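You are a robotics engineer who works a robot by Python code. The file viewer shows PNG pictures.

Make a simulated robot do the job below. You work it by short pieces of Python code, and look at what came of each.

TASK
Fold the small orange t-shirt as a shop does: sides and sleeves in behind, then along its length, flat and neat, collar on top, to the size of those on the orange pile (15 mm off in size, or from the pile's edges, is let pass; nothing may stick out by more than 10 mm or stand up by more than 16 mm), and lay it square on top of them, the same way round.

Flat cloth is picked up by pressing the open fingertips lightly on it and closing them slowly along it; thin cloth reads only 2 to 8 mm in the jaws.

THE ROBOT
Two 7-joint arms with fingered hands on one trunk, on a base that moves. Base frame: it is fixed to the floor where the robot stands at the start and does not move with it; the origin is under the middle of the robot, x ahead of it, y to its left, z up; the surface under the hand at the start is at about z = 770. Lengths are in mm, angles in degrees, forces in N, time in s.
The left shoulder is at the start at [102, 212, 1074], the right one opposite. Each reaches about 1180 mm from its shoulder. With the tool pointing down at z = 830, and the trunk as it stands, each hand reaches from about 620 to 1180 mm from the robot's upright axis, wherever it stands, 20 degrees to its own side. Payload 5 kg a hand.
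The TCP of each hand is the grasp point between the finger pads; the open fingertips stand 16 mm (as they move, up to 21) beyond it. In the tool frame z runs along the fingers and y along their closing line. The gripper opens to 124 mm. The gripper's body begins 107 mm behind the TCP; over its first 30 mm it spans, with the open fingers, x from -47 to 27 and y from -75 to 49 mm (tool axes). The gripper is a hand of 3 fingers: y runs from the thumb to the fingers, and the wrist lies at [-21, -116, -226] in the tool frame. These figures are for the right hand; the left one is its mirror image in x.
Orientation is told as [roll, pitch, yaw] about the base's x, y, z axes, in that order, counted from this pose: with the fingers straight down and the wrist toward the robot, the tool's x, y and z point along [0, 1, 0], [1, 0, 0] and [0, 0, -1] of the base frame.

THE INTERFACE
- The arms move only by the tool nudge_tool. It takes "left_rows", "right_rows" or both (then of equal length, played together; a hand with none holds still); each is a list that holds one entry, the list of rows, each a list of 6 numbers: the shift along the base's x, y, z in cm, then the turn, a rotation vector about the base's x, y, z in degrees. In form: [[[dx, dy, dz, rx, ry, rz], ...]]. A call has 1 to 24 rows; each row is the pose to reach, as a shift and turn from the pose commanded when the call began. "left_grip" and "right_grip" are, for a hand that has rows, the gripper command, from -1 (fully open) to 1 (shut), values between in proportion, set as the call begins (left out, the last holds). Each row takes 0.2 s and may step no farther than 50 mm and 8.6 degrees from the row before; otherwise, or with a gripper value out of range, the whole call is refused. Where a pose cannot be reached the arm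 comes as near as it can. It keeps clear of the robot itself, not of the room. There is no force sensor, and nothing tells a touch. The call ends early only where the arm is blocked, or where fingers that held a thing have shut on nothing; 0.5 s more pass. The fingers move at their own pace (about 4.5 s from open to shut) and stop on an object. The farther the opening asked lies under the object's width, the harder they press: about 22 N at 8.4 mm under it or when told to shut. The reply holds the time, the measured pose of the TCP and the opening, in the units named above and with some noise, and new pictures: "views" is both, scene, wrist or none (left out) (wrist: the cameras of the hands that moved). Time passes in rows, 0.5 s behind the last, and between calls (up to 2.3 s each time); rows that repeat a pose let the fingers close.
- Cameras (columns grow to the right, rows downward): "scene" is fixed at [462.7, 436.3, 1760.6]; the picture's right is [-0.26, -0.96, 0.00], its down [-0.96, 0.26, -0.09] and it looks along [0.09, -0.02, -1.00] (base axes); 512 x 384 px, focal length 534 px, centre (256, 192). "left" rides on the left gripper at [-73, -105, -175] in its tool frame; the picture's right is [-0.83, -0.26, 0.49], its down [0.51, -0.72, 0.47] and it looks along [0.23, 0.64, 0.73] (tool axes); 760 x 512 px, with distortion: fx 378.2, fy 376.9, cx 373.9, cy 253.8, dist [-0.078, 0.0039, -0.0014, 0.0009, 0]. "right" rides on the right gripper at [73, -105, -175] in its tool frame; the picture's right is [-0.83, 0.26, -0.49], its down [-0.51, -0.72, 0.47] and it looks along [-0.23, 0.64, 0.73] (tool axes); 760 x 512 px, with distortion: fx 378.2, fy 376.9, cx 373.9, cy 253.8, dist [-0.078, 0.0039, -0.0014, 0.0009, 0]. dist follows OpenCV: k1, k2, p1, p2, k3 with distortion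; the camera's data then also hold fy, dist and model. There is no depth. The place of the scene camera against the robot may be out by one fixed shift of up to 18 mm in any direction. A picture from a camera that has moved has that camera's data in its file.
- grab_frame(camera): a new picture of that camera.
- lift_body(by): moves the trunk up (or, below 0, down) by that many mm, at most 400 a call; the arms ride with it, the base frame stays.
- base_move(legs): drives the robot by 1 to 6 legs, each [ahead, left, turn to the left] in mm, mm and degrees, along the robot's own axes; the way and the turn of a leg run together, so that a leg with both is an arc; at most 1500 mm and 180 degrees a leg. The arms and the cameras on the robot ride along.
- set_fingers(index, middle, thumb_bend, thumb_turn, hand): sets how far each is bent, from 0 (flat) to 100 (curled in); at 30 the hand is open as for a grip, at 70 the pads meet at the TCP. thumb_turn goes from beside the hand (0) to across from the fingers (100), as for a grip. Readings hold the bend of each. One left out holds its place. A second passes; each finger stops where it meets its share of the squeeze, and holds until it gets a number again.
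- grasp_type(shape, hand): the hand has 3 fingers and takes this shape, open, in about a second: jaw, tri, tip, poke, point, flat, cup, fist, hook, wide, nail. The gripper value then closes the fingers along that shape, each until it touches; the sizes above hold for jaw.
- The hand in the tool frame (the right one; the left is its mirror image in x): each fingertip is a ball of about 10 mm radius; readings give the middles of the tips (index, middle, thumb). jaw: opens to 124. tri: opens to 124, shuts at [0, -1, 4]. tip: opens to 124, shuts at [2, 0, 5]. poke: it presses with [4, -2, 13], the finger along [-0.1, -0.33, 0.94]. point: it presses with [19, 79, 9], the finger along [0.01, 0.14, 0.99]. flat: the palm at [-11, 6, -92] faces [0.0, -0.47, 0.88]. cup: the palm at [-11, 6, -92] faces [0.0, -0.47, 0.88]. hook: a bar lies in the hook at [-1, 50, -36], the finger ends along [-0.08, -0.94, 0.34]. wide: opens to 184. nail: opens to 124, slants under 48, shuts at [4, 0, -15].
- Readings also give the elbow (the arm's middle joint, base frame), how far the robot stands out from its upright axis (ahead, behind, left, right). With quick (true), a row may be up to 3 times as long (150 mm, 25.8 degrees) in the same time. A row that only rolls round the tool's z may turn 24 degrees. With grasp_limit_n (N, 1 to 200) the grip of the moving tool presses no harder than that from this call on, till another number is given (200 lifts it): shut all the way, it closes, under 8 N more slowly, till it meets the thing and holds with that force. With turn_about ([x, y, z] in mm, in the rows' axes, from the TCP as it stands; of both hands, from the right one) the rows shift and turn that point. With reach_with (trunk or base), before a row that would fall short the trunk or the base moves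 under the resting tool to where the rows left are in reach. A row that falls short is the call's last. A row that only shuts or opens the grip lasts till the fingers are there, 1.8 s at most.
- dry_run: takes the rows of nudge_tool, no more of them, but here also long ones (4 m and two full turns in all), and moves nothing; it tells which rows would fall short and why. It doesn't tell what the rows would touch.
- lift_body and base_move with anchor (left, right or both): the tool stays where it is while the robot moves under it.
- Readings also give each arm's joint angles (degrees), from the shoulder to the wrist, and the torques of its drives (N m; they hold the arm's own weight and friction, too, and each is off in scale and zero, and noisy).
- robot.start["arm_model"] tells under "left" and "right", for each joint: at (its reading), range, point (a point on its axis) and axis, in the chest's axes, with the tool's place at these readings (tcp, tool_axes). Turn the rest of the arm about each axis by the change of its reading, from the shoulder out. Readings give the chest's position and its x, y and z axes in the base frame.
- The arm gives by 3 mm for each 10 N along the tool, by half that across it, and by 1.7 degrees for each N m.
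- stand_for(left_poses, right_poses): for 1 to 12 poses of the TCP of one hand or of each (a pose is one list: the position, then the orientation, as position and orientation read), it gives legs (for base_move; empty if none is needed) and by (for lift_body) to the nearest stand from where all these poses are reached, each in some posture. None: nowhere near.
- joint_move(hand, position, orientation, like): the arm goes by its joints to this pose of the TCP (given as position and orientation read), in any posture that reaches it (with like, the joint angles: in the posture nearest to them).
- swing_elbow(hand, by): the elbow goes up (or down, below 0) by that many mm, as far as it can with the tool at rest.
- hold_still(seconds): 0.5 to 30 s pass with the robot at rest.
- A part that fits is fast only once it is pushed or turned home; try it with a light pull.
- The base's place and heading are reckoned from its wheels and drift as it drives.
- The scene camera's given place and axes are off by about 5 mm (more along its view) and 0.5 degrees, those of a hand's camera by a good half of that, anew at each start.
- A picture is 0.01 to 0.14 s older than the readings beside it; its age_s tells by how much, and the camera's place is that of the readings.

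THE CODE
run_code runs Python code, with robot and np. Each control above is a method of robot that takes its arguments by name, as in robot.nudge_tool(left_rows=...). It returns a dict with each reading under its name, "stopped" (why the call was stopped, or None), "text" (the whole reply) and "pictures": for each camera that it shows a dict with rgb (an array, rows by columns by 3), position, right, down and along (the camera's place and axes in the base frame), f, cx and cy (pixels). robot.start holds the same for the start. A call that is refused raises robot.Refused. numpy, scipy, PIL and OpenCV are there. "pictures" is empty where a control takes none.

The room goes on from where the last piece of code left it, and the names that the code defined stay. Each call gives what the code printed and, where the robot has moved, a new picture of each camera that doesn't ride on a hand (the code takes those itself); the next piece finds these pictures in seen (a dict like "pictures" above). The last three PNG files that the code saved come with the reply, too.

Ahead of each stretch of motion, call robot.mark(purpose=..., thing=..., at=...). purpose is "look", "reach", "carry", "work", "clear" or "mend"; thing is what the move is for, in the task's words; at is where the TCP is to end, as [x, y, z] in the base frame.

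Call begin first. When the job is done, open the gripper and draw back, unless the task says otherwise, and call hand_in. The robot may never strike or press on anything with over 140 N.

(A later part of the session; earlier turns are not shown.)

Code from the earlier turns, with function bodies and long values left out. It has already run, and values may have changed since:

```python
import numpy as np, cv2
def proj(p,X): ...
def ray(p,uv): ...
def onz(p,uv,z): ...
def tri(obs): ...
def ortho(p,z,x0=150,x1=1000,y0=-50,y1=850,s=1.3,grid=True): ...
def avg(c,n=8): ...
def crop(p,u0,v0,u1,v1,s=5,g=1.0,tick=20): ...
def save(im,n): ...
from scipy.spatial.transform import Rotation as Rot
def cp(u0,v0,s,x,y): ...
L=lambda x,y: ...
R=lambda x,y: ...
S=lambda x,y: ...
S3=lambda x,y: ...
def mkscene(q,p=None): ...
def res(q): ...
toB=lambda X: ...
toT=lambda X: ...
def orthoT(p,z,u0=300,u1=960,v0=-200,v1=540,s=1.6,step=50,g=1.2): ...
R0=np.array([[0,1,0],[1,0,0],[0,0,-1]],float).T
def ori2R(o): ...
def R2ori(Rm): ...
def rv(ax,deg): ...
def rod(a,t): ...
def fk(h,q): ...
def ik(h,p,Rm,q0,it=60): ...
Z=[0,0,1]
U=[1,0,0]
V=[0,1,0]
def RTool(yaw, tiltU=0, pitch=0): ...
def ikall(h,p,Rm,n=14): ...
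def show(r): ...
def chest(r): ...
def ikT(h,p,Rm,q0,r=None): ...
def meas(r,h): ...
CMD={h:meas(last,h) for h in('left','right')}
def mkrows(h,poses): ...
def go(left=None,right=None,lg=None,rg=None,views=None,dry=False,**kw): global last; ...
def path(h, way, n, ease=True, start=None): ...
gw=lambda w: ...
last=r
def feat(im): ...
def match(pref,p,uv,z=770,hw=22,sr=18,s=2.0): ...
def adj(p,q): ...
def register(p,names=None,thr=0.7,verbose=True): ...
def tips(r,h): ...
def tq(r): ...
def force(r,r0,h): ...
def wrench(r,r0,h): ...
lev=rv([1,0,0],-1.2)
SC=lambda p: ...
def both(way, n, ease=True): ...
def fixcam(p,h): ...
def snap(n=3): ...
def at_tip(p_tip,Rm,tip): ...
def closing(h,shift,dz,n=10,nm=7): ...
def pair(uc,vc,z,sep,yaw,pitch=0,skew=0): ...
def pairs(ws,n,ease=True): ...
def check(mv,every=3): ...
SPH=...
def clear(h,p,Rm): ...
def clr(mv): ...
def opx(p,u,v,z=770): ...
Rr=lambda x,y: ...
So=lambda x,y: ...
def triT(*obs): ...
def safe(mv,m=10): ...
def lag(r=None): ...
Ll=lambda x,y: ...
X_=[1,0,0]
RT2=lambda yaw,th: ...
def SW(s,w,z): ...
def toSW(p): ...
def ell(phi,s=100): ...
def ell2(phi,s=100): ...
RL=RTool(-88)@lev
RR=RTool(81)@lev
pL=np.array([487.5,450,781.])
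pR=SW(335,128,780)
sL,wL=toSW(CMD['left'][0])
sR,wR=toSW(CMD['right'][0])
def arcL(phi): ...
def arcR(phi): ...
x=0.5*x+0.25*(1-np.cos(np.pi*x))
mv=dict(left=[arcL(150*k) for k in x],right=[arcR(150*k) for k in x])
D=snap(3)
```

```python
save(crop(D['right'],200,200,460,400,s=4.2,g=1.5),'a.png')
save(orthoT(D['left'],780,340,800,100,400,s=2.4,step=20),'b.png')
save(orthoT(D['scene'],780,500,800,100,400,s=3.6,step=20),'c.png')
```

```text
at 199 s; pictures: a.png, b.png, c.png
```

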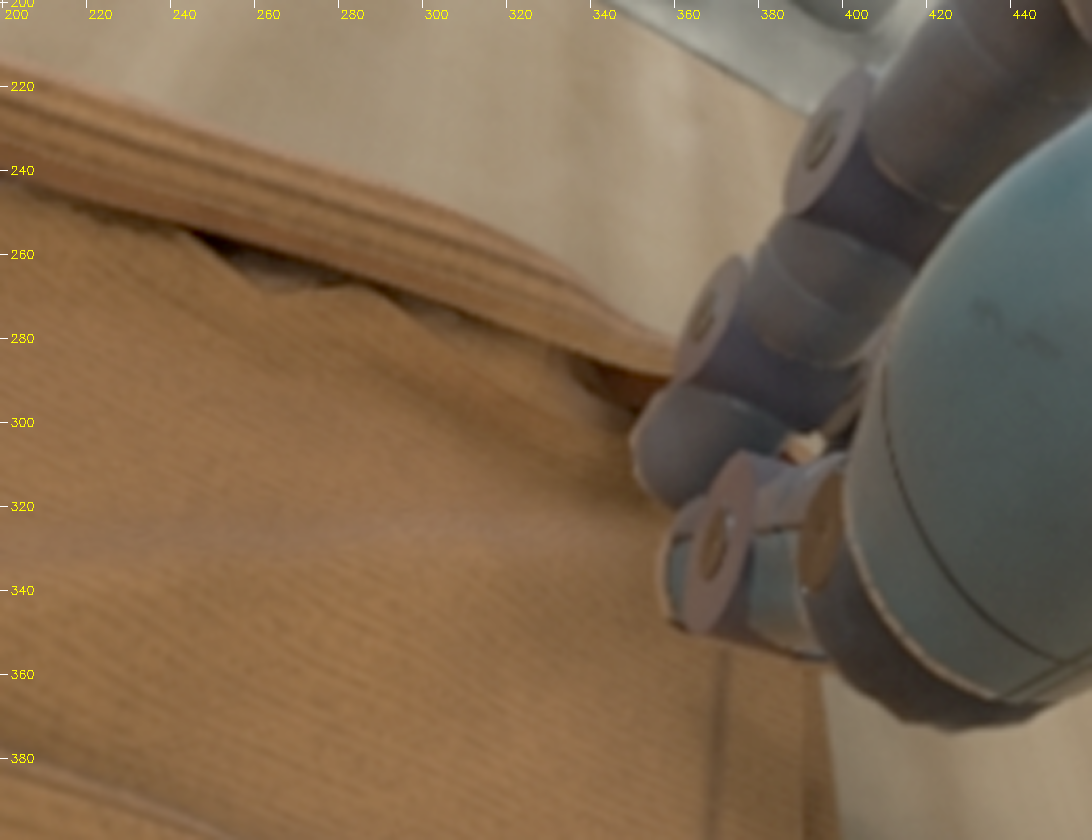

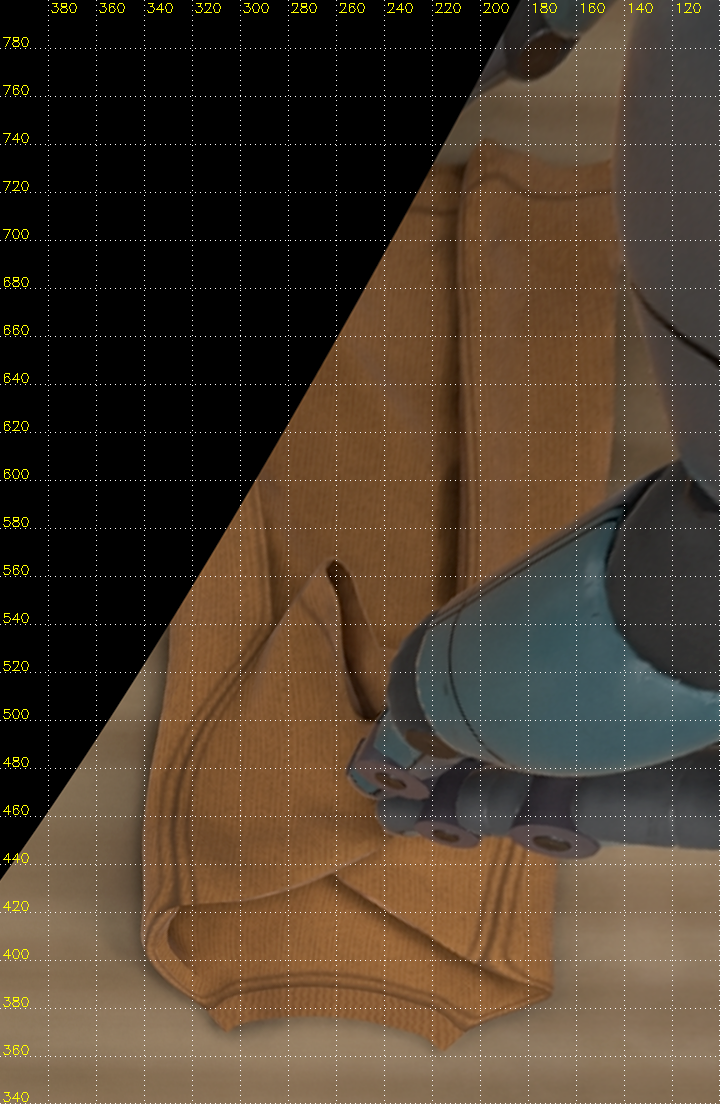

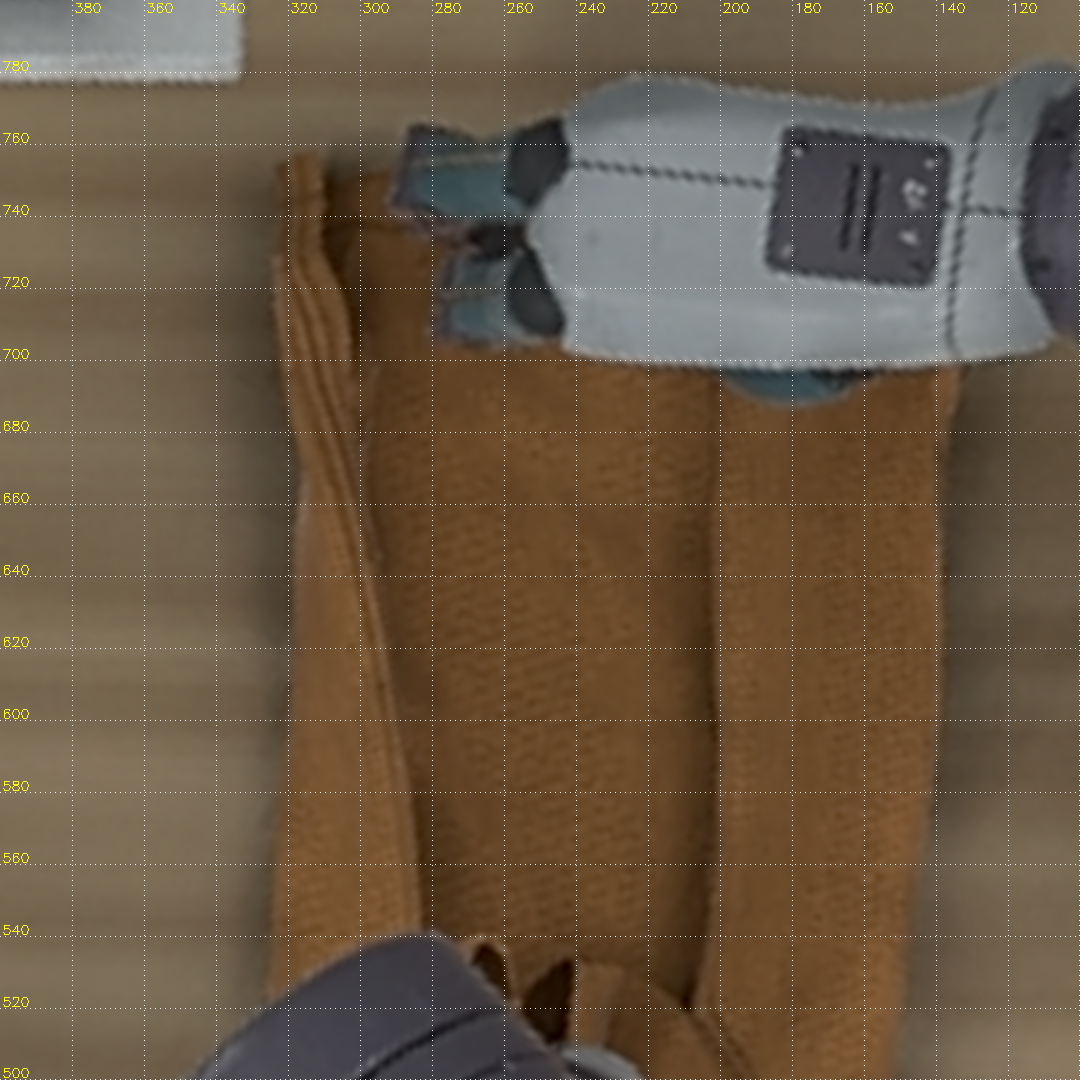

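```python
for z in (780,788,796,804):
    print(z,'mid',[toT(onz(D['right'],uv,z)).round(0)[:2].tolist() for uv in [(200,227),(260,244),(300,257),(335,273)]],'top',[toT(onz(D['right'],uv,z)).round(0)[:2].tolist() for uv in [(260,234),(310,250),(355,279)]],'low',[toT(onz(D['right'],uv,z)).round(0)[:2].tolist() for uv in [(250,255),(300,271),(355,289)]])
print(toT(D['right']['position']))
```

```text
780 mid [[601.0, 310.0], [638.0, 322.0], [667.0, 329.0], [696.0, 330.0]] top [[636.0, 334.0], [675.0, 345.0], [714.0, 335.0]] low [[634.0, 305.0], [669.0, 312.0], [713.0, 322.0]]
788 mid [[602.0, 297.0], [637.0, 309.0], [664.0, 315.0], [691.0, 316.0]] top [[635.0, 320.0], [671.0, 330.0], [708.0, 321.0]] low [[633.0, 293.0], [665.0, 300.0], [707.0, 308.0]]
796 mid [[602.0, 285.0], [635.0, 296.0], [661.0, 302.0], [686.0, 303.0]] top [[633.0, 306.0], [667.0, 316.0], [701.0, 307.0]] low [[632.0, 281.0], [662.0, 287.0], [701.0, 295.0]]
804 mid [[603.0, 272.0], [634.0, 282.0], [658.0, 288.0], [681.0, 289.0]] top [[632.0, 292.0], [663.0, 301.0], [695.0, 293.0]] low [[630.0, 268.0], [658.0, 275.0], [695.0, 282.0]]
[612.  102.  913.6]
at 199 s; pictures: none, as the robot has not moved
```

```python
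RR=RTool(88)@lev
pR=np.array([714,313,789.])
mv=dict(right=path('right',[(np.array([710,280,824.]),RTool(84)@rv(X_,-12)),(pR+[0,-2,30],RR),(pR,RR)],10)); safe(mv)
robot.mark(purpose='mend',thing='left side seam of the small orange t-shirt',at=list(map(float,toB(pR))))
r=go(**mv,rg=gw(32)); lag()
D=snap(2)
save(crop(D['right'],220,200,470,420,s=4.2,g=1.5),'a.png')
```

```text
right {'shelf': 51, 'wall': 142, 'table': 58}
right 0/42 0/37 0/31 0/31 [ 91.   8. -63.  53.  81. -61. -44.] [ 430. -132. 1027.]
left T [458.8 249.5 842.3] ori [0.0, 15.2, -90.0] w 0.0 q [ 90.  44. -70. 107.  89. -83. -58.] elb [ 167.  595. 1064.]
right T [713.8 312.5 790.1] ori [0.0, -1.2, 102.6] w 31.7 q [ 93.   9. -68.  54.  85. -59. -43.] elb [ 436. -139. 1040.]
t 201.1 stopped None
 lag left [ 0.3 -0.2  0.6]
 lag right [-0.2 -0.5  1.1]
at 201 s; pictures: scene, a.png
```

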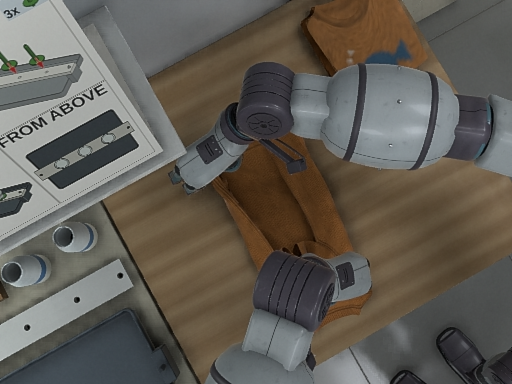

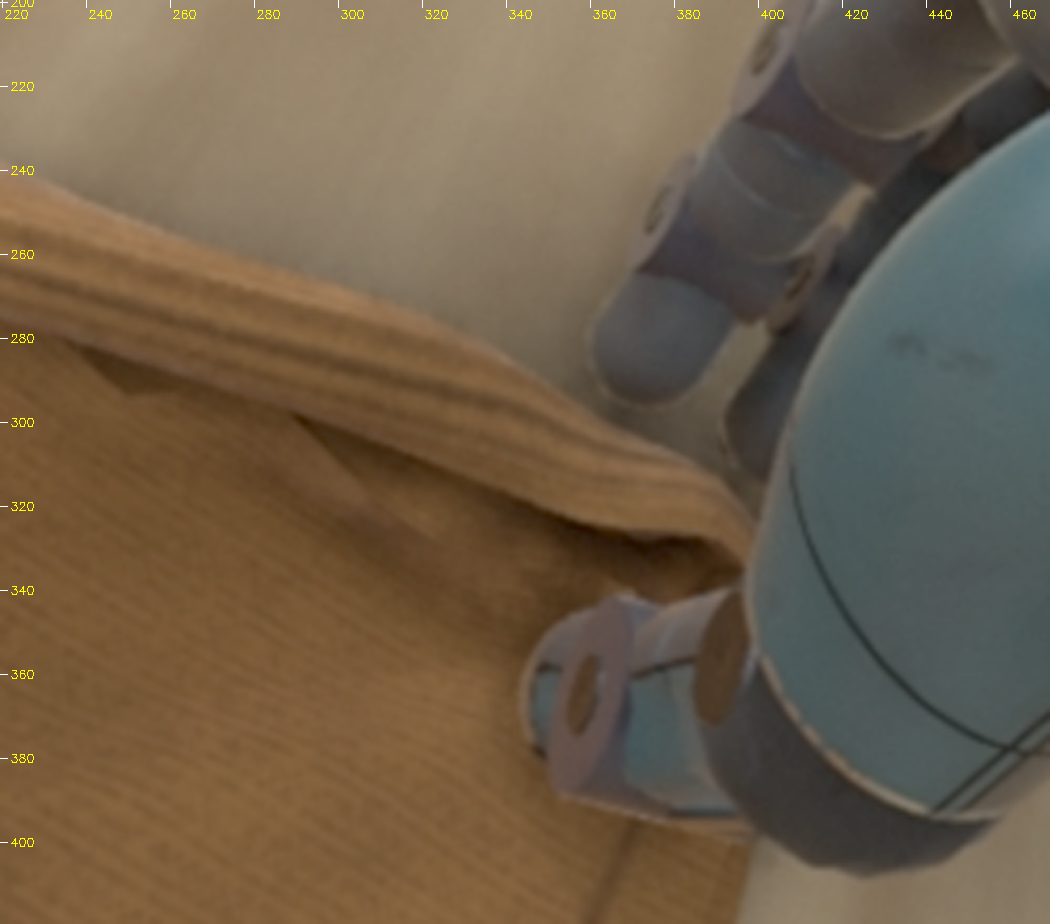

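```python
for z in (784,790,796): print(z,[toT(onz(D['right'],uv,z)).round(0)[:2].tolist() for uv in [(300,283),(335,295),(362,310),(385,317)]])
mv=dict(right=closing('right',-5,-2.5,n=9,nm=6))
r=go(**mv,rg=1); lag()
D=snap(2)
save(crop(D['right'],220,200,470,420,s=4.2,g=1.5),'a.png')
```

```text
784 [[666.0, 314.0], [687.0, 318.0], [705.0, 317.0], [720.0, 321.0]]
790 [[665.0, 310.0], [685.0, 314.0], [703.0, 314.0], [717.0, 317.0]]
796 [[664.0, 307.0], [683.0, 310.0], [700.0, 310.0], [715.0, 312.0]]
left T [458.8 249.5 842.2] ori [0.0, 15.2, -90.0] w 0.0 q [ 90.  44. -70. 107.  89. -83. -58.] elb [ 167.  595. 1064.]
right T [713.2 307.8 787.7] ori [0.0, -1.3, 102.6] w 0.0 q [ 93.  10. -68.  54.  85. -59. -43.] elb [ 435. -143. 1037.]
t 203.1 stopped None
 lag left [ 0.3 -0.2  0.5]
 lag right [-0.6 -0.2  1.2]
at 203 s; pictures: scene, a.png
```

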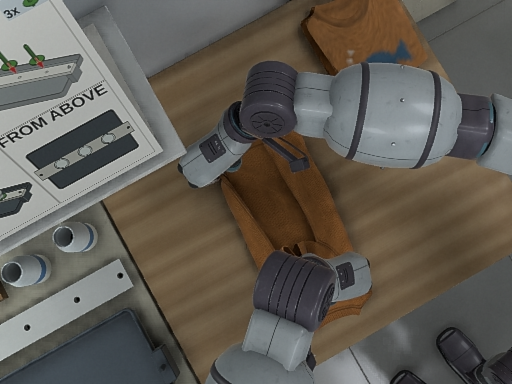

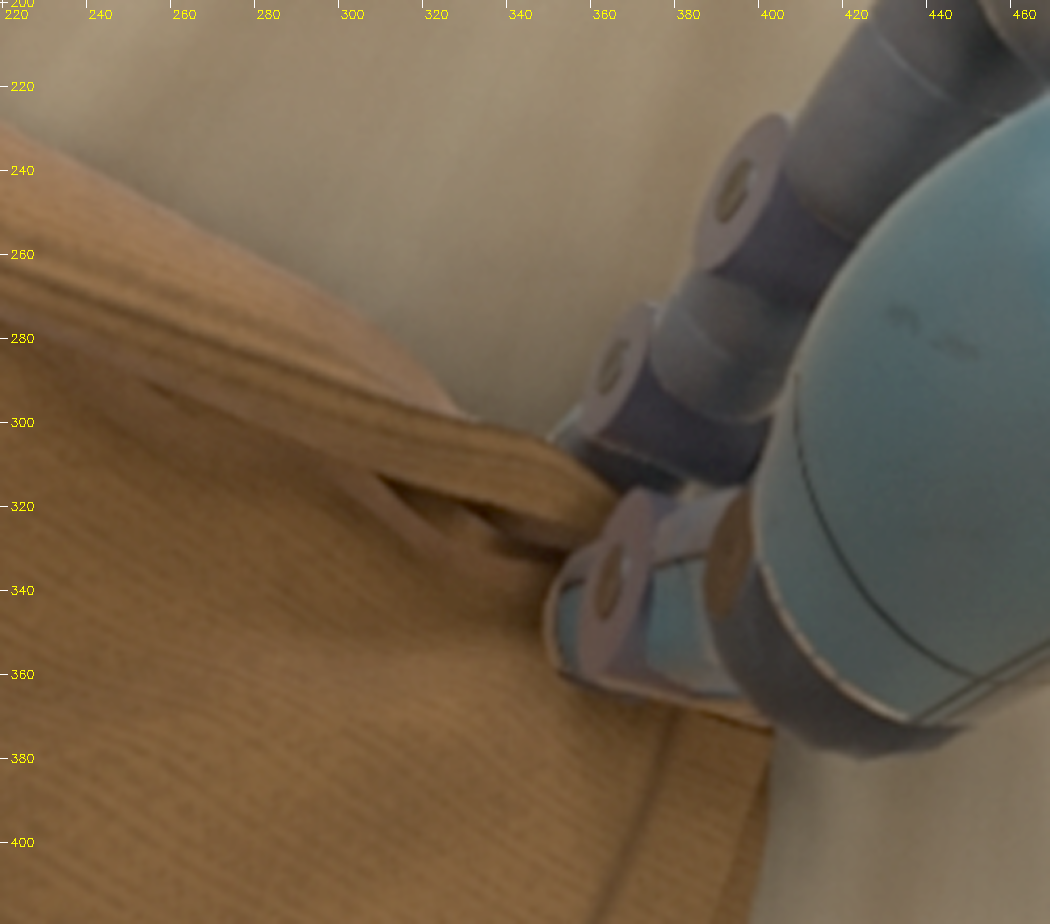

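```python
sR,wR=toSW(CMD['right'][0]); print(sR,wR)
wayR=[(SW(sR,103,803),RTool(87)@rv(X_,-6)),(SW(sR,80,813),RTool(84)@rv(X_,-16)),(SW(sR,54,799),RTool(81)@rv(X_,-28))]
wayL=[(SW(sL,0,828),RTool(-106)@rv(X_,17)),(SW(sL,-12,806),RTool(-108)@rv(X_,19))]
mv=dict(left=path('left',wayL,10),right=path('right',wayR,10)); safe(mv)
robot.mark(purpose='work',thing='left sleeve and side of the small orange t-shirt',at=list(map(float,toB(wayL[-1][0]))))
r=go(**mv); lag()
D=snap(3)
save(orthoT(D['left'],780,340,800,100,400,s=2.4,step=20),'b.png'); save(D['right']['rgb'],'c.png')
save(orthoT(D['scene'],780,340,800,80,400,s=2.4,step=20),'a.png')
```

```text
332.5 111.4
left {'shelf': 158, 'wall': 382, 'table': 85}
right {'shelf': 79, 'wall': 143, 'table': 42}
left 0/36 0/36 0/36 0/36 [ 96.  42. -84. 108.  87. -77. -57.] [ 196.  585. 1092.]
right 0/33 0/38 0/40 0/40 [ 71.  17. -40.  72.  85. -51. -54.] [ 351. -236.  907.]
left T [454.6 224.1 806.2] ori [0.1, 18.8, -93.1] w 0.0 q [ 89.  41. -74. 108.  83. -82. -57.] elb [ 183.  576. 1051.]
right T [704.5 251.  799.5] ori [0.0, -28.0, 95.4] w 0.0 q [ 77.  23. -54.  72.  96. -42. -54.] elb [ 378. -269.  947.]
t 205.7 stopped None
 lag left [ 0.2 -0.   0.2]
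 lag right [-0.4 -0.3  0.5]
at 206 s; pictures: scene, b.png, c.png, a.png
```

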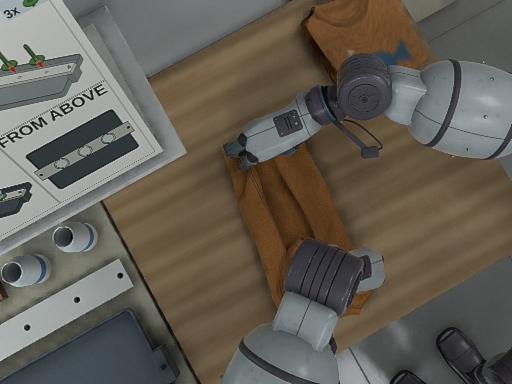

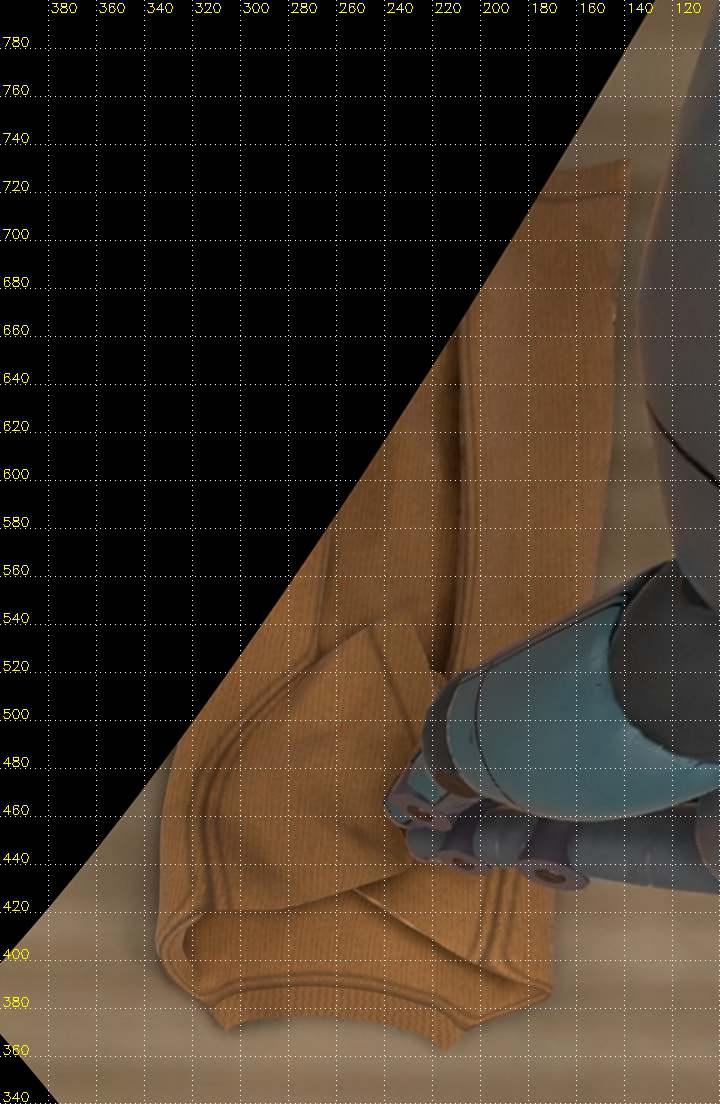

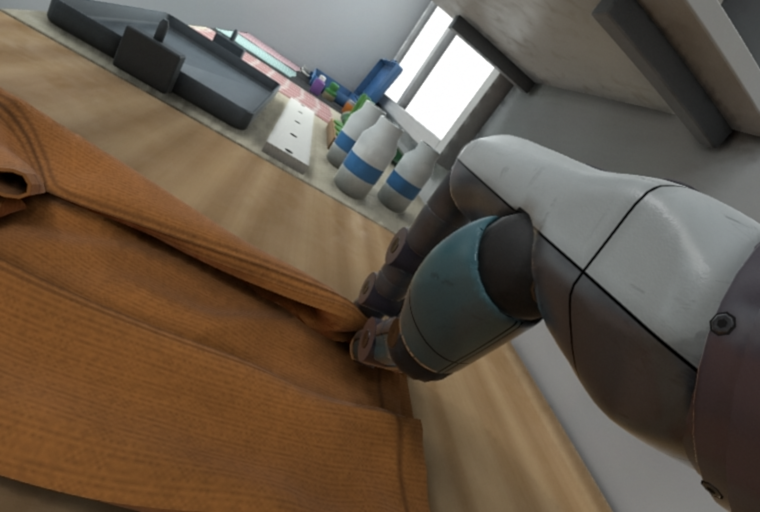

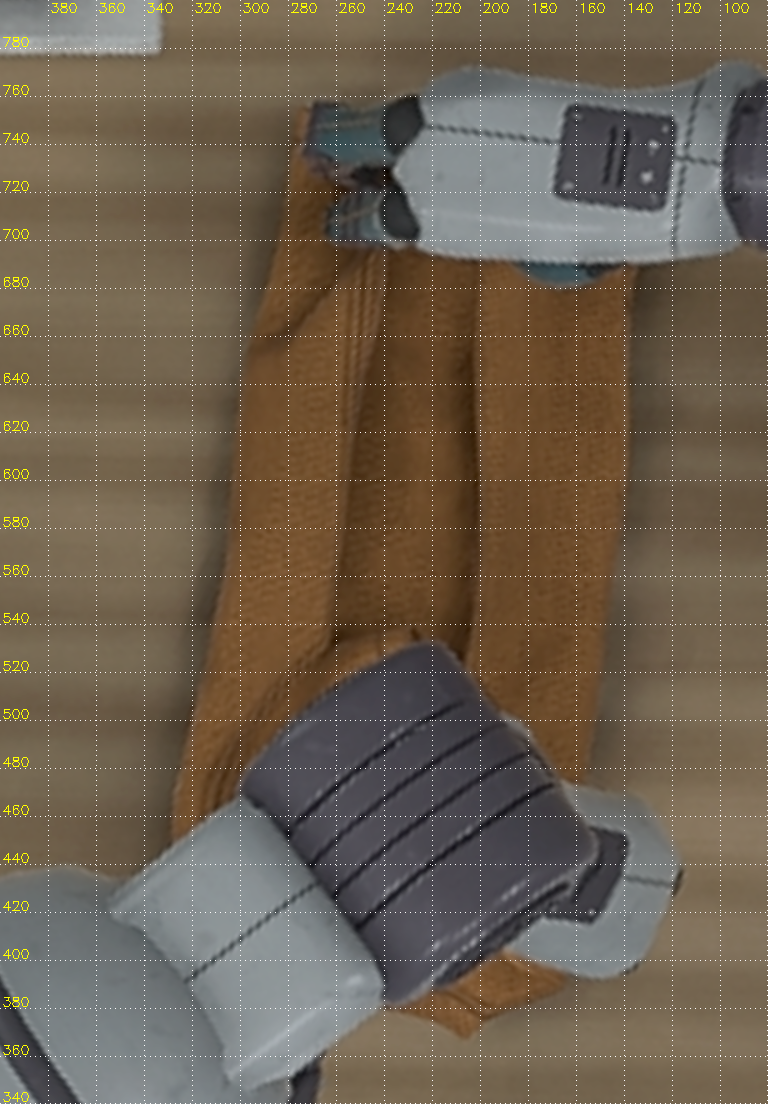

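```python
RLe=CMD['left'][1]; RRe=CMD['right'][1]
mv=dict(left=path('left',[(SW(sL-2,-20,804),RLe)],3),right=path('right',[(SW(sR,52,796),RRe)],3)); safe(mv)
r=go(**mv)
L1=[(SW(sL-2,-20-d,804),RLe) for d in (1,4,9,16)]
L2=path('left',[(SW(sL-2,-58,806),RLe),(SW(sL,-72,850),RTool(-100)@rv(X_,8))],7,start=L1[-1])
R1=[(SW(sR,52-d,796+e),RRe) for d,e in ((1,1),(3,3),(7,5),(13,7))]
R2=path('right',[(SW(sR,18,812),RRe),(SW(sR,5,855),RTool(81)@rv(X_,-12))],7,start=R1[-1])
mv=dict(left=L1+L2,right=R1+R2); safe(mv)
robot.mark(purpose='clear',thing='left sleeve and side of the small orange t-shirt',at=list(map(float,toB(L2[-1][0]))))
r=go(**mv,lg=gw(24),rg=gw(24)); lag()
D=snap(3)
save(D['left']['rgb'],'b.png'); save(D['right']['rgb'],'c.png')
save(orthoT(D['scene'],780,340,800,80,400,s=2.4,step=20),'a.png')
```

```text
left {'shelf': 174, 'wall': 388, 'table': 83}
right {'shelf': 143, 'wall': 180, 'table': 39}
left 0/36 0/36 [ 96.  41. -84. 108.  87. -76. -56.] [ 198.  582. 1090.]
right 0/42 0/40 [ 70.  17. -40.  72.  85. -51. -54.] [ 349. -236.  905.]
left T [451.4 216.4 804.6] ori [0.1, 18.9, -93.6] w 0.0 q [ 89.  40. -75. 108.  83. -82. -57.] elb [ 186.  574. 1049.]
right T [703.2 248.9 797.4] ori [-0.1, -28.0, 95.4] w 0.0 q [ 77.  23. -54.  72.  96. -42. -54.] elb [ 376. -271.  946.]
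t 206.9 stopped None
left {'shelf': 179, 'wall': 391, 'table': 83}
right {'shelf': 115, 'wall': 180, 'table': 40}
left 0/36 0/35 0/35 0/34 [ 94.  41. -77. 110.  93. -73. -49.] [ 194.  581. 1078.]
right 0/42 0/42 0/47 0/48 [ 82.  25. -53.  79.  80. -59. -34.] [ 401. -285.  988.]
left T [445.  164.8 850.2] ori [0.1, 8.0, -85.5] w 23.9 q [ 88.  40. -69. 110.  90. -78. -48.] elb [ 186.  571. 1042.]
right T [696.1 202.7 855.9] ori [-0.2, -11.9, 95.4] w 25.5 q [ 87.  28. -62.  80.  85. -53. -33.] elb [ 415. -302. 1019.]
t 209.7 stopped None
 lag left [ 0.  -0.1  0.2]
 lag right [-1.1 -0.3  0.9]
at 210 s; pictures: scene, b.png, c.png, a.png
```

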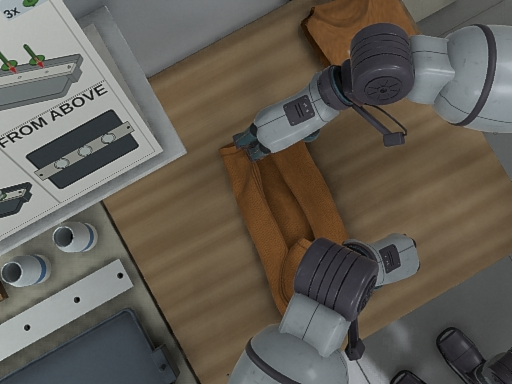

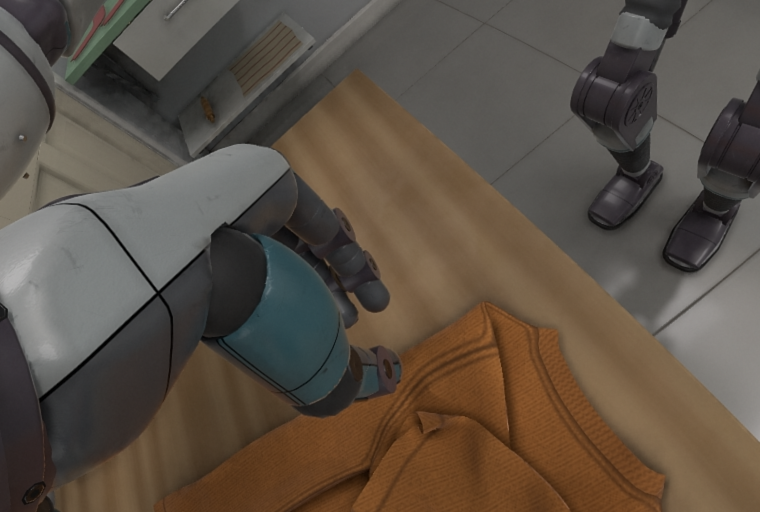

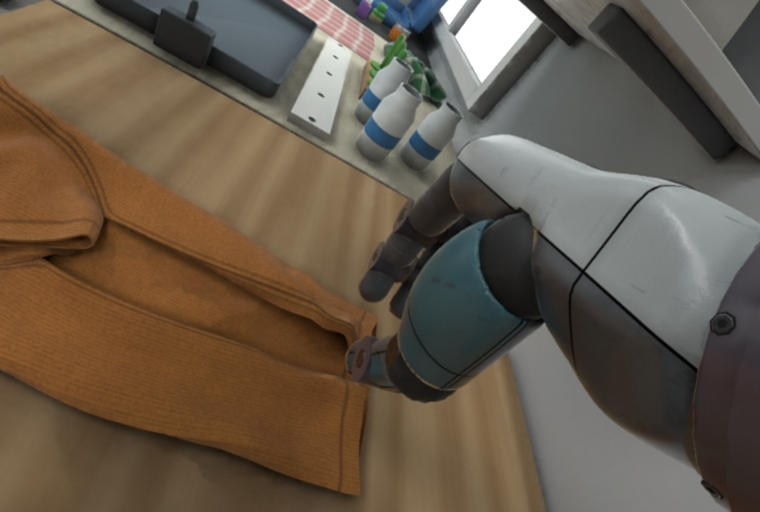

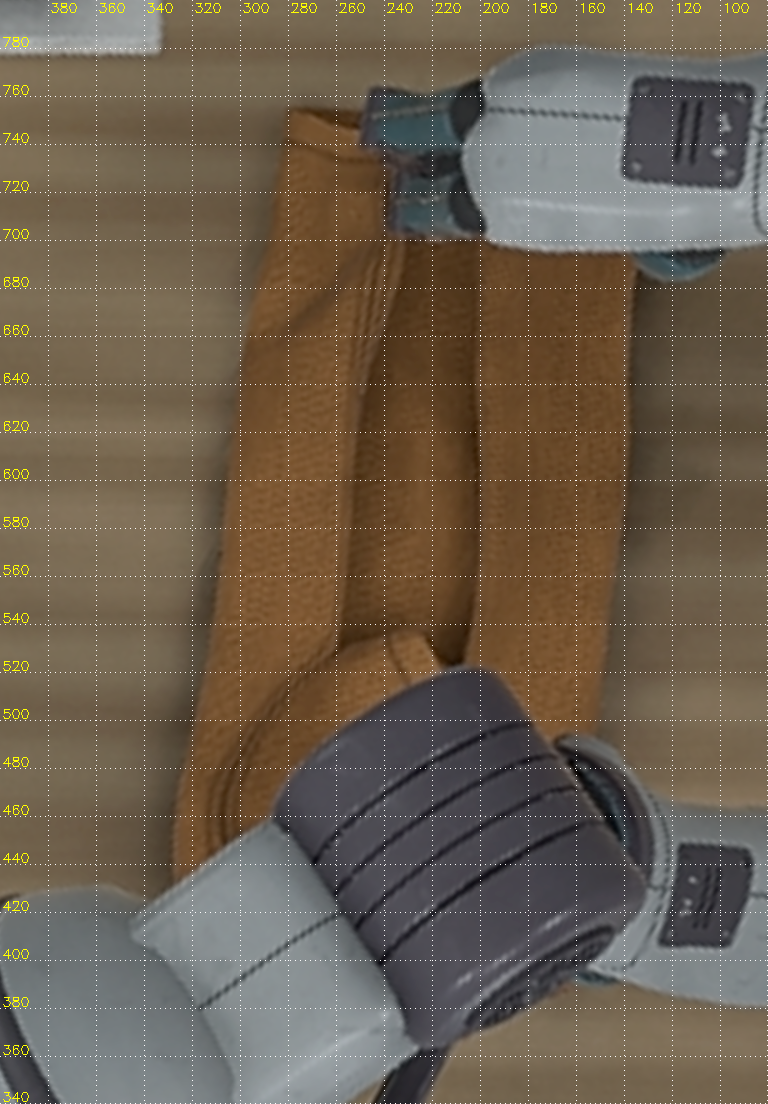

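```python
p0=SC(robot.start['pictures']['scene'])
save(orthoT(p0,800,670,941,-180,60,s=4,step=20),'a.png')
save(crop(D['right'],180,230,440,510,s=3.8,g=1.4),'b.png')
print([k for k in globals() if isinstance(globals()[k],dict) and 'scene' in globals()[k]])
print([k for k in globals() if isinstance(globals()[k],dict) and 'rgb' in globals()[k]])
```

```text
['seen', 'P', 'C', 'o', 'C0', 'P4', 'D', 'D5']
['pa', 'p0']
at 210 s; pictures: a.png, b.png
```

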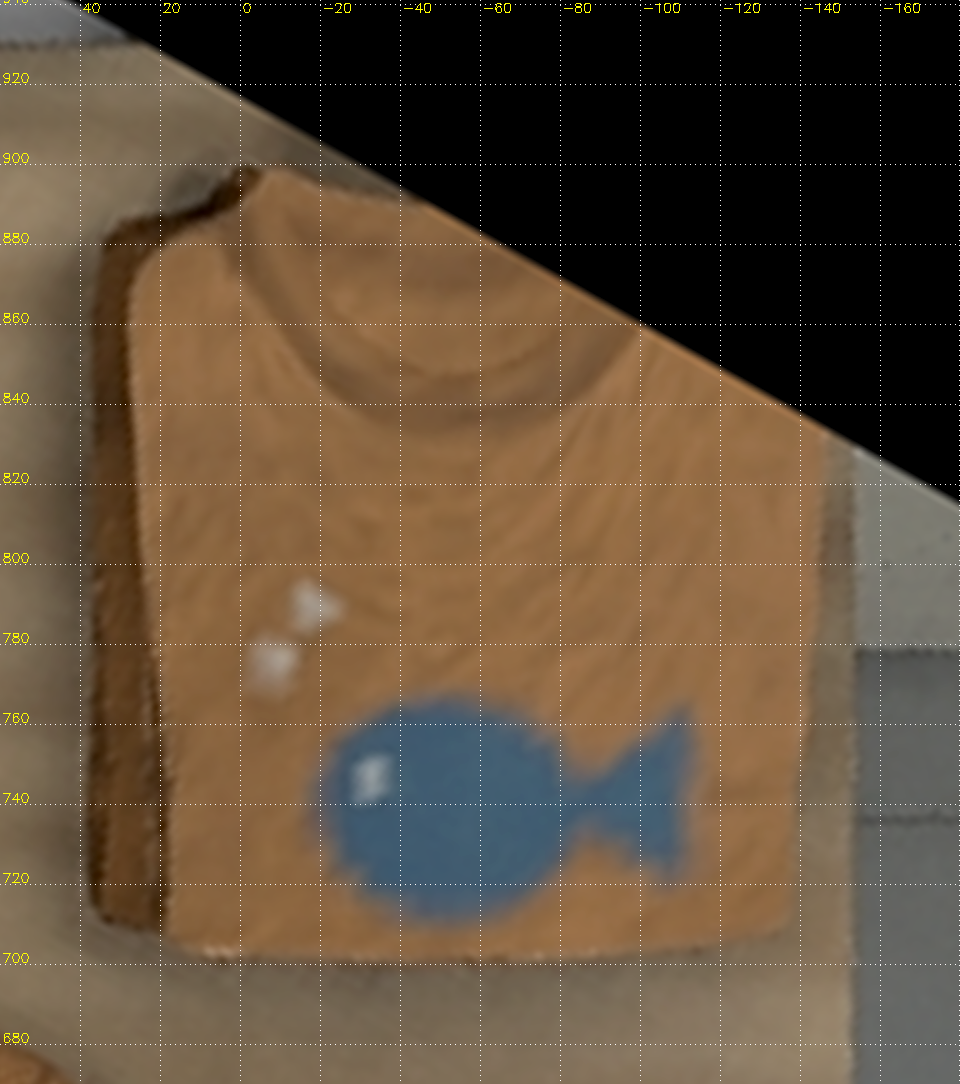

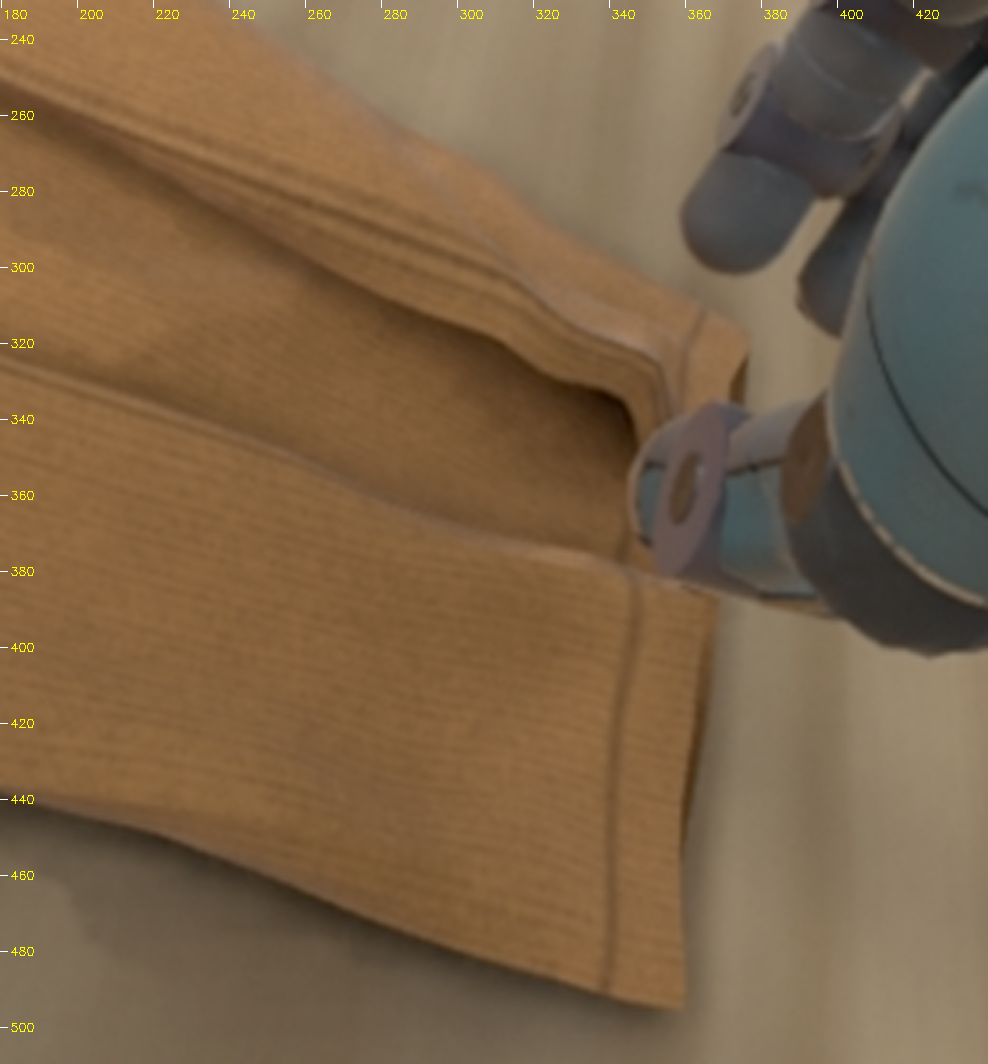

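```python
print(SPH)
O_=np.array([370,249.]); ang=np.radians(-6.5)
def hh(L,R):
    a=[(L[0]+L[1]@(np.array(c,float)*[-1,1,1]),r) for c,r in SPH]; b=[(R[0]+R[1]@np.array(c,float),r) for c,r in SPH]
    d=[(np.linalg.norm(x-y)-r1-r2,i,j) for i,(x,r1) in enumerate(a) for j,(y,r2) in enumerate(b)]
    m=min(d); return (round(m[0]),m[1],m[2])
def duo(c,a,sep,yaw,lean,pitch):
    # c centre (u,v,z); a heading of the strip in the table frame
    A=rv(Z,a); out=[]
    for sg in(1,-1):
        out.append((np.array(c,float)+A@np.array([0,sg*sep/2,0]),A@rv(U,-sg*lean)@rv(V,-pitch)@rv(Z,-sg*yaw)@R0@lev))
    return out
for sep,yaw,lean,pitch in [(104,12,12,0),(104,15,8,0),(104,25,0,0),(100,10,12,0),(104,12,12,40),(110,12,10,0),(110,12,10,45)]:
    L,R=duo(SW(360,0,800),-6.5,sep,yaw,lean,pitch); print(sep,yaw,lean,pitch,hh(L,R),{k:round(v) for k,v in clear('left',*L).items()}, L[1][:,2].round(2))
```

```text
[((0, 0, 0), 22), ((0, 40, -30), 25), ((0, 45, -70), 28), ((-8, 10, -115), 42), ((-12, -40, -150), 45), ((-18, -83, -182), 45), ((-21, -116, -226), 68), ((73, -105, -175), 24), ((0, -40, -70), 30)]
104 12 12 0 (32, 7, 7) {'shelf': 23, 'wall': 136, 'table': 66} [-0.  -0.2 -1. ]
104 15 8 0 (20, 7, 7) {'shelf': 20, 'wall': 138, 'table': 67} [ 0.  -0.1 -1. ]
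104 25 0 0 (11, 2, 2) {'shelf': 8, 'wall': 142, 'table': 69} [ 0. -0. -1.]
100 10 12 0 (20, 7, 7) {'shelf': 25, 'wall': 136, 'table': 66} [-0.  -0.2 -1. ]
104 12 12 40 (-17, 7, 7) {'shelf': 122, 'wall': 173, 'table': 25} [ 0.6 -0.2 -0.7]
110 12 10 0 (26, 7, 7) {'shelf': 23, 'wall': 136, 'table': 67} [ 0.  -0.2 -1. ]
110 12 10 45 (-22, 7, 7) {'shelf': 129, 'wall': 177, 'table': 18} [ 0.7 -0.2 -0.7]
at 210 s; pictures: none, as the robot has not moved
```

```python
def duo(c,a,sep,yaw,lean,pitch):
    A=rv(Z,a); out=[]
    for sg in(1,-1):
        out.append((np.array(c,float)+A@np.array([0,sg*sep/2,0]),A@rv(V,-pitch)@rv(U,-sg*lean)@rv(Z,-sg*yaw)@R0@lev))
    return out
for sep,yaw,lean,pitch in [(108,12,10,0),(108,12,10,40),(108,14,8,0),(108,16,6,0)]:
  for z in(785,830):
    L,R=duo(SW(358,0,z),-6.5,sep,yaw,lean,pitch); print(sep,yaw,lean,pitch,z,hh(L,R),{k:round(v) for k,v in clear('left',*L).items()})
L,R=duo(SW(358,0,825),-6.5,108,13,9,0)
mv=dict(left=path('left',[(np.array([520,240,865.]),RTool(-65)),(np.array([640,275,845.]),RTool(-30,-6)),L],20),
        right=path('right',[(np.array([705,165,852.]),RTool(45,5)),R],20))
print([hh(a,b)[0] for a,b in zip(mv['left'],mv['right'])])
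clr(mv); check(mv,3); print(go(**mv,dry=True))
for h in mv:
    ps=[CMD[h]]+mv[h]; print(max(np.linalg.norm(a[0]-b[0]) for a,b in zip(ps,ps[1:])),max(np.degrees(Rot.from_matrix(a[1]@b[1].T).magnitude()) for a,b in zip(ps,ps[1:])))
```

```text
108 12 10 0 785 (24, 7, 7) {'shelf': 31, 'wall': 139, 'table': 52}
108 12 10 0 830 (24, 7, 7) {'shelf': 19, 'wall': 139, 'table': 97}
108 12 10 40 785 (24, 7, 7) {'shelf': 135, 'wall': 175, 'table': 10}
108 12 10 40 830 (24, 7, 7) {'shelf': 92, 'wall': 175, 'table': 55}
108 14 8 0 785 (20, 7, 7) {'shelf': 29, 'wall': 139, 'table': 52}
108 14 8 0 830 (20, 7, 7) {'shelf': 17, 'wall': 139, 'table': 97}
108 16 6 0 785 (16, 7, 7) {'shelf': 27, 'wall': 140, 'table': 53}
108 16 6 0 830 (16, 7, 7) {'shelf': 16, 'wall': 140, 'table': 98}
[100, 95, 89, 85, 82, 80, 78, 77, 77, 71, 66, 64, 62, 58, 55, 53, 51, 39, 29, 22]
left {'shelf': 18, 'wall': 139, 'table': 92}
right {'shelf': 117, 'wall': 151, 'table': 92}
left 0/34 0/35 0/37 0/42 0/48 0/56 0/56 0/55 [ 85.  32. -58.  79.  63. -55.   8.] [ 219.  521. 1012.]
right 0/50 0/51 0/53 0/54 0/52 0/50 0/46 0/45 [ 87.  30. -69.  93.  30. -70.  70.] [ 408. -313. 1014.]
every row is in reach
left fingertips at the last pose, as now bent (base frame): [[663.0, 426.0, 823.0], [667.0, 450.0, 819.0], [620.0, 438.0, 821.0]]
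right fingertips at the last pose, as now bent (base frame): [[675.0, 346.0, 824.0], [683.0, 324.0, 820.0], [636.0, 322.0, 822.0]]
21.263545142807477 6.025854849385133
4.5332673342555365 5.050137167239443
at 210 s; pictures: scene
```

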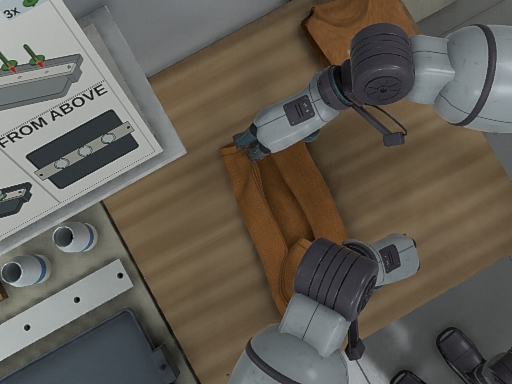

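```python
L,R=duo(SW(356,0,820),-6.5,108,13,9,4)
mv=dict(left=path('left',[(np.array([520,235,862.]),RTool(-65)),(np.array([640,268,842.]),RTool(-30,-6,5)),L],17),
        right=path('right',[(np.array([705,165,850.]),RTool(45,5)),R],17))
print([hh(a,b)[0] for a,b in zip(mv['left'],mv['right'])]); safe(mv)
robot.mark(purpose='reach',thing='hem of the small orange t-shirt',at=list(map(float,toB(L[0]-[0,0,35]))))
r=go(**mv,lg=gw(36),rg=gw(36)); lag()
D=snap(3)
save(D['left']['rgb'],'b.png'); save(D['right']['rgb'],'c.png')
save(orthoT(D['scene'],780,340,800,80,400,s=2.4,step=20),'a.png')
```

```text
[99, 92, 86, 81, 77, 75, 73, 73, 64, 60, 58, 55, 50, 47, 40, 29, 22]
left {'shelf': 37, 'wall': 146, 'table': 84}
right {'shelf': 118, 'wall': 158, 'table': 84}
left 0/34 0/37 0/42 0/51 0/55 [ 82.  32. -56.  81.  60. -52.   8.] [203. 524. 995.]
right 0/50 0/53 0/54 0/50 0/44 [ 83.  29. -66.  94.  23. -71.  69.] [ 396. -313.  991.]
left T [730.2 262.7 820.6] ori [-8.0, -6.9, -4.8] w 34.8 q [ 83.  33. -59.  81.  62. -50.   9.] elb [ 206.  530. 1006.]
right T [716.6 155.5 820.7] ori [8.1, -7.1, 20.6] w 35.4 q [ 80.  28. -61.  95.  21. -72.  66.] elb [ 386. -306.  971.]
t 213.5 stopped None
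 lag left [0.4 0.4 0.6]
 lag right [-1.   0.5  0.7]
at 214 s; pictures: scene, b.png, c.png, a.png
```

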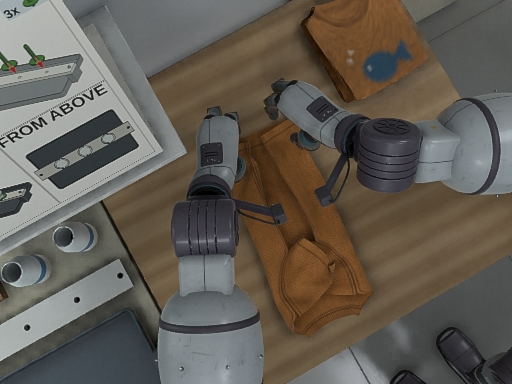

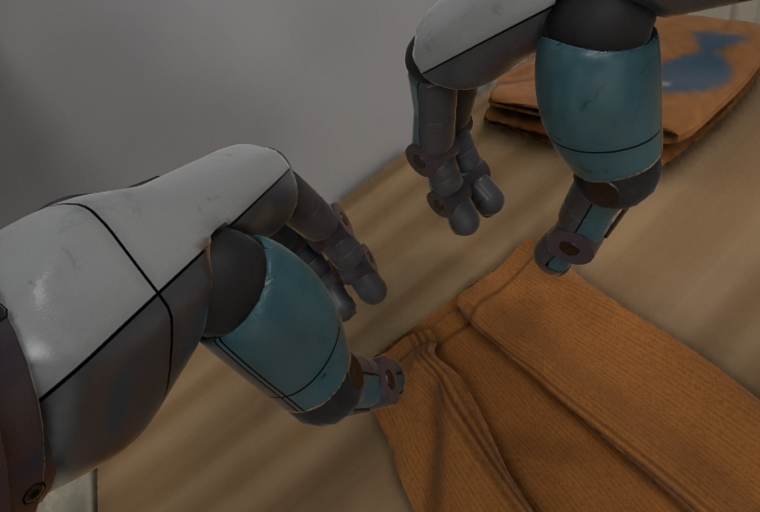

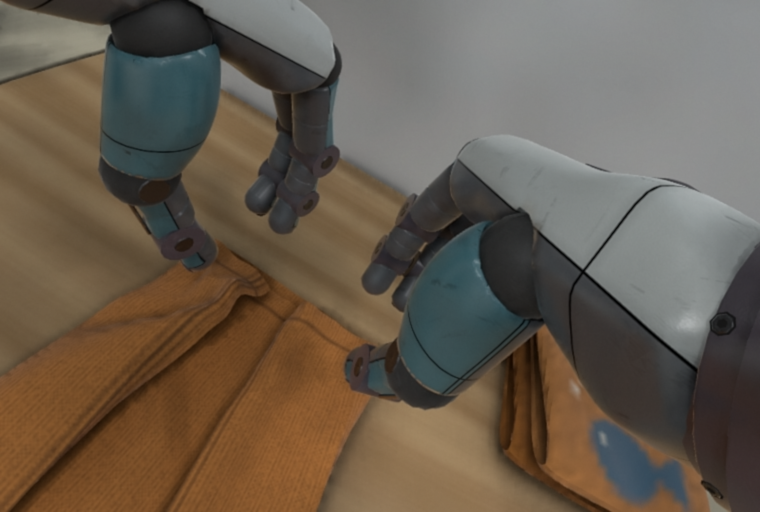

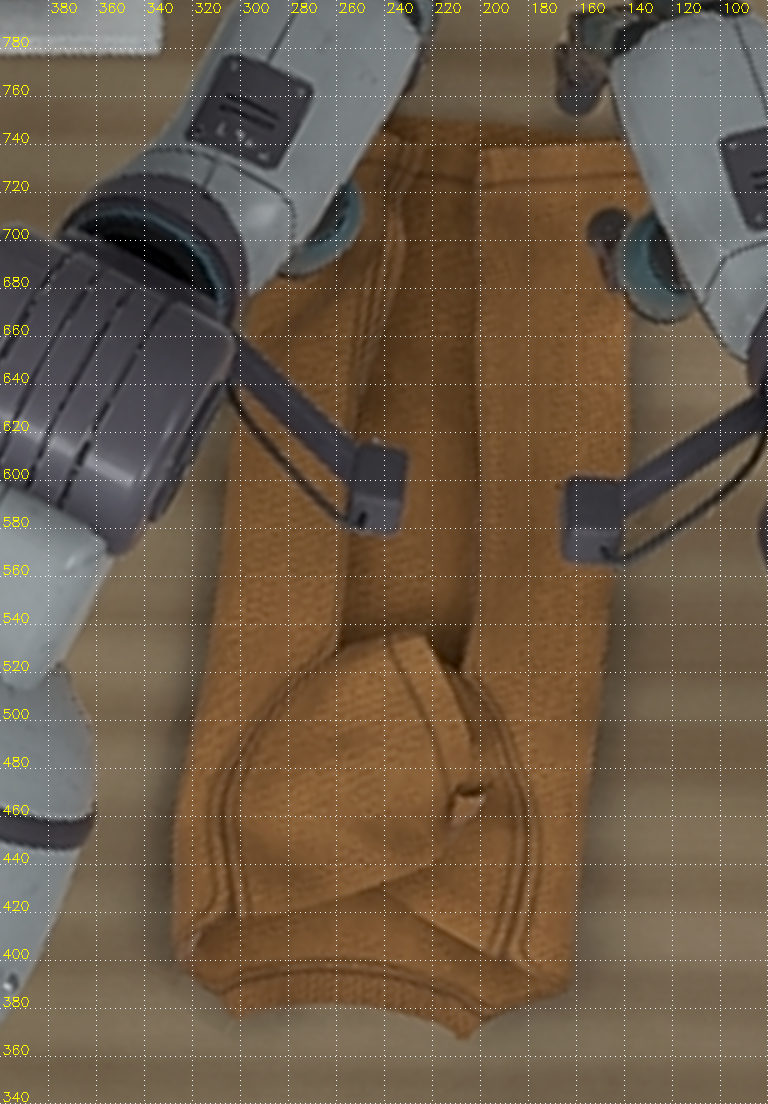

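```python
save(crop(D['left'],360,220,600,420,s=4.5,g=1.5),'a.png'); save(crop(D['right'],160,220,400,420,s=4.5,g=1.5),'b.png')
a=orthoT(D['left'],778,660,790,110,310,s=4,step=10,g=1.5); b=orthoT(D['right'],778,660,790,110,310,s=4,step=10,g=1.5)
save(np.vstack([a,b]),'c.png')
for h in('left','right'):
    p,Rm=meas(last,h); print(h,[(p+Rm@np.array(t)).round(1) for t in last[h+'_fingertips']])
```

```text
left [array([753.6, 246. , 820.4]), array([761.6, 267.6, 817.6]), array([704. , 271.3, 814.8])]
right [array([743.2, 166.9, 820.1]), array([745.9, 144.7, 816.9]), array([688.7, 153.3, 814.5])]
at 214 s; pictures: a.png, b.png, c.png
```

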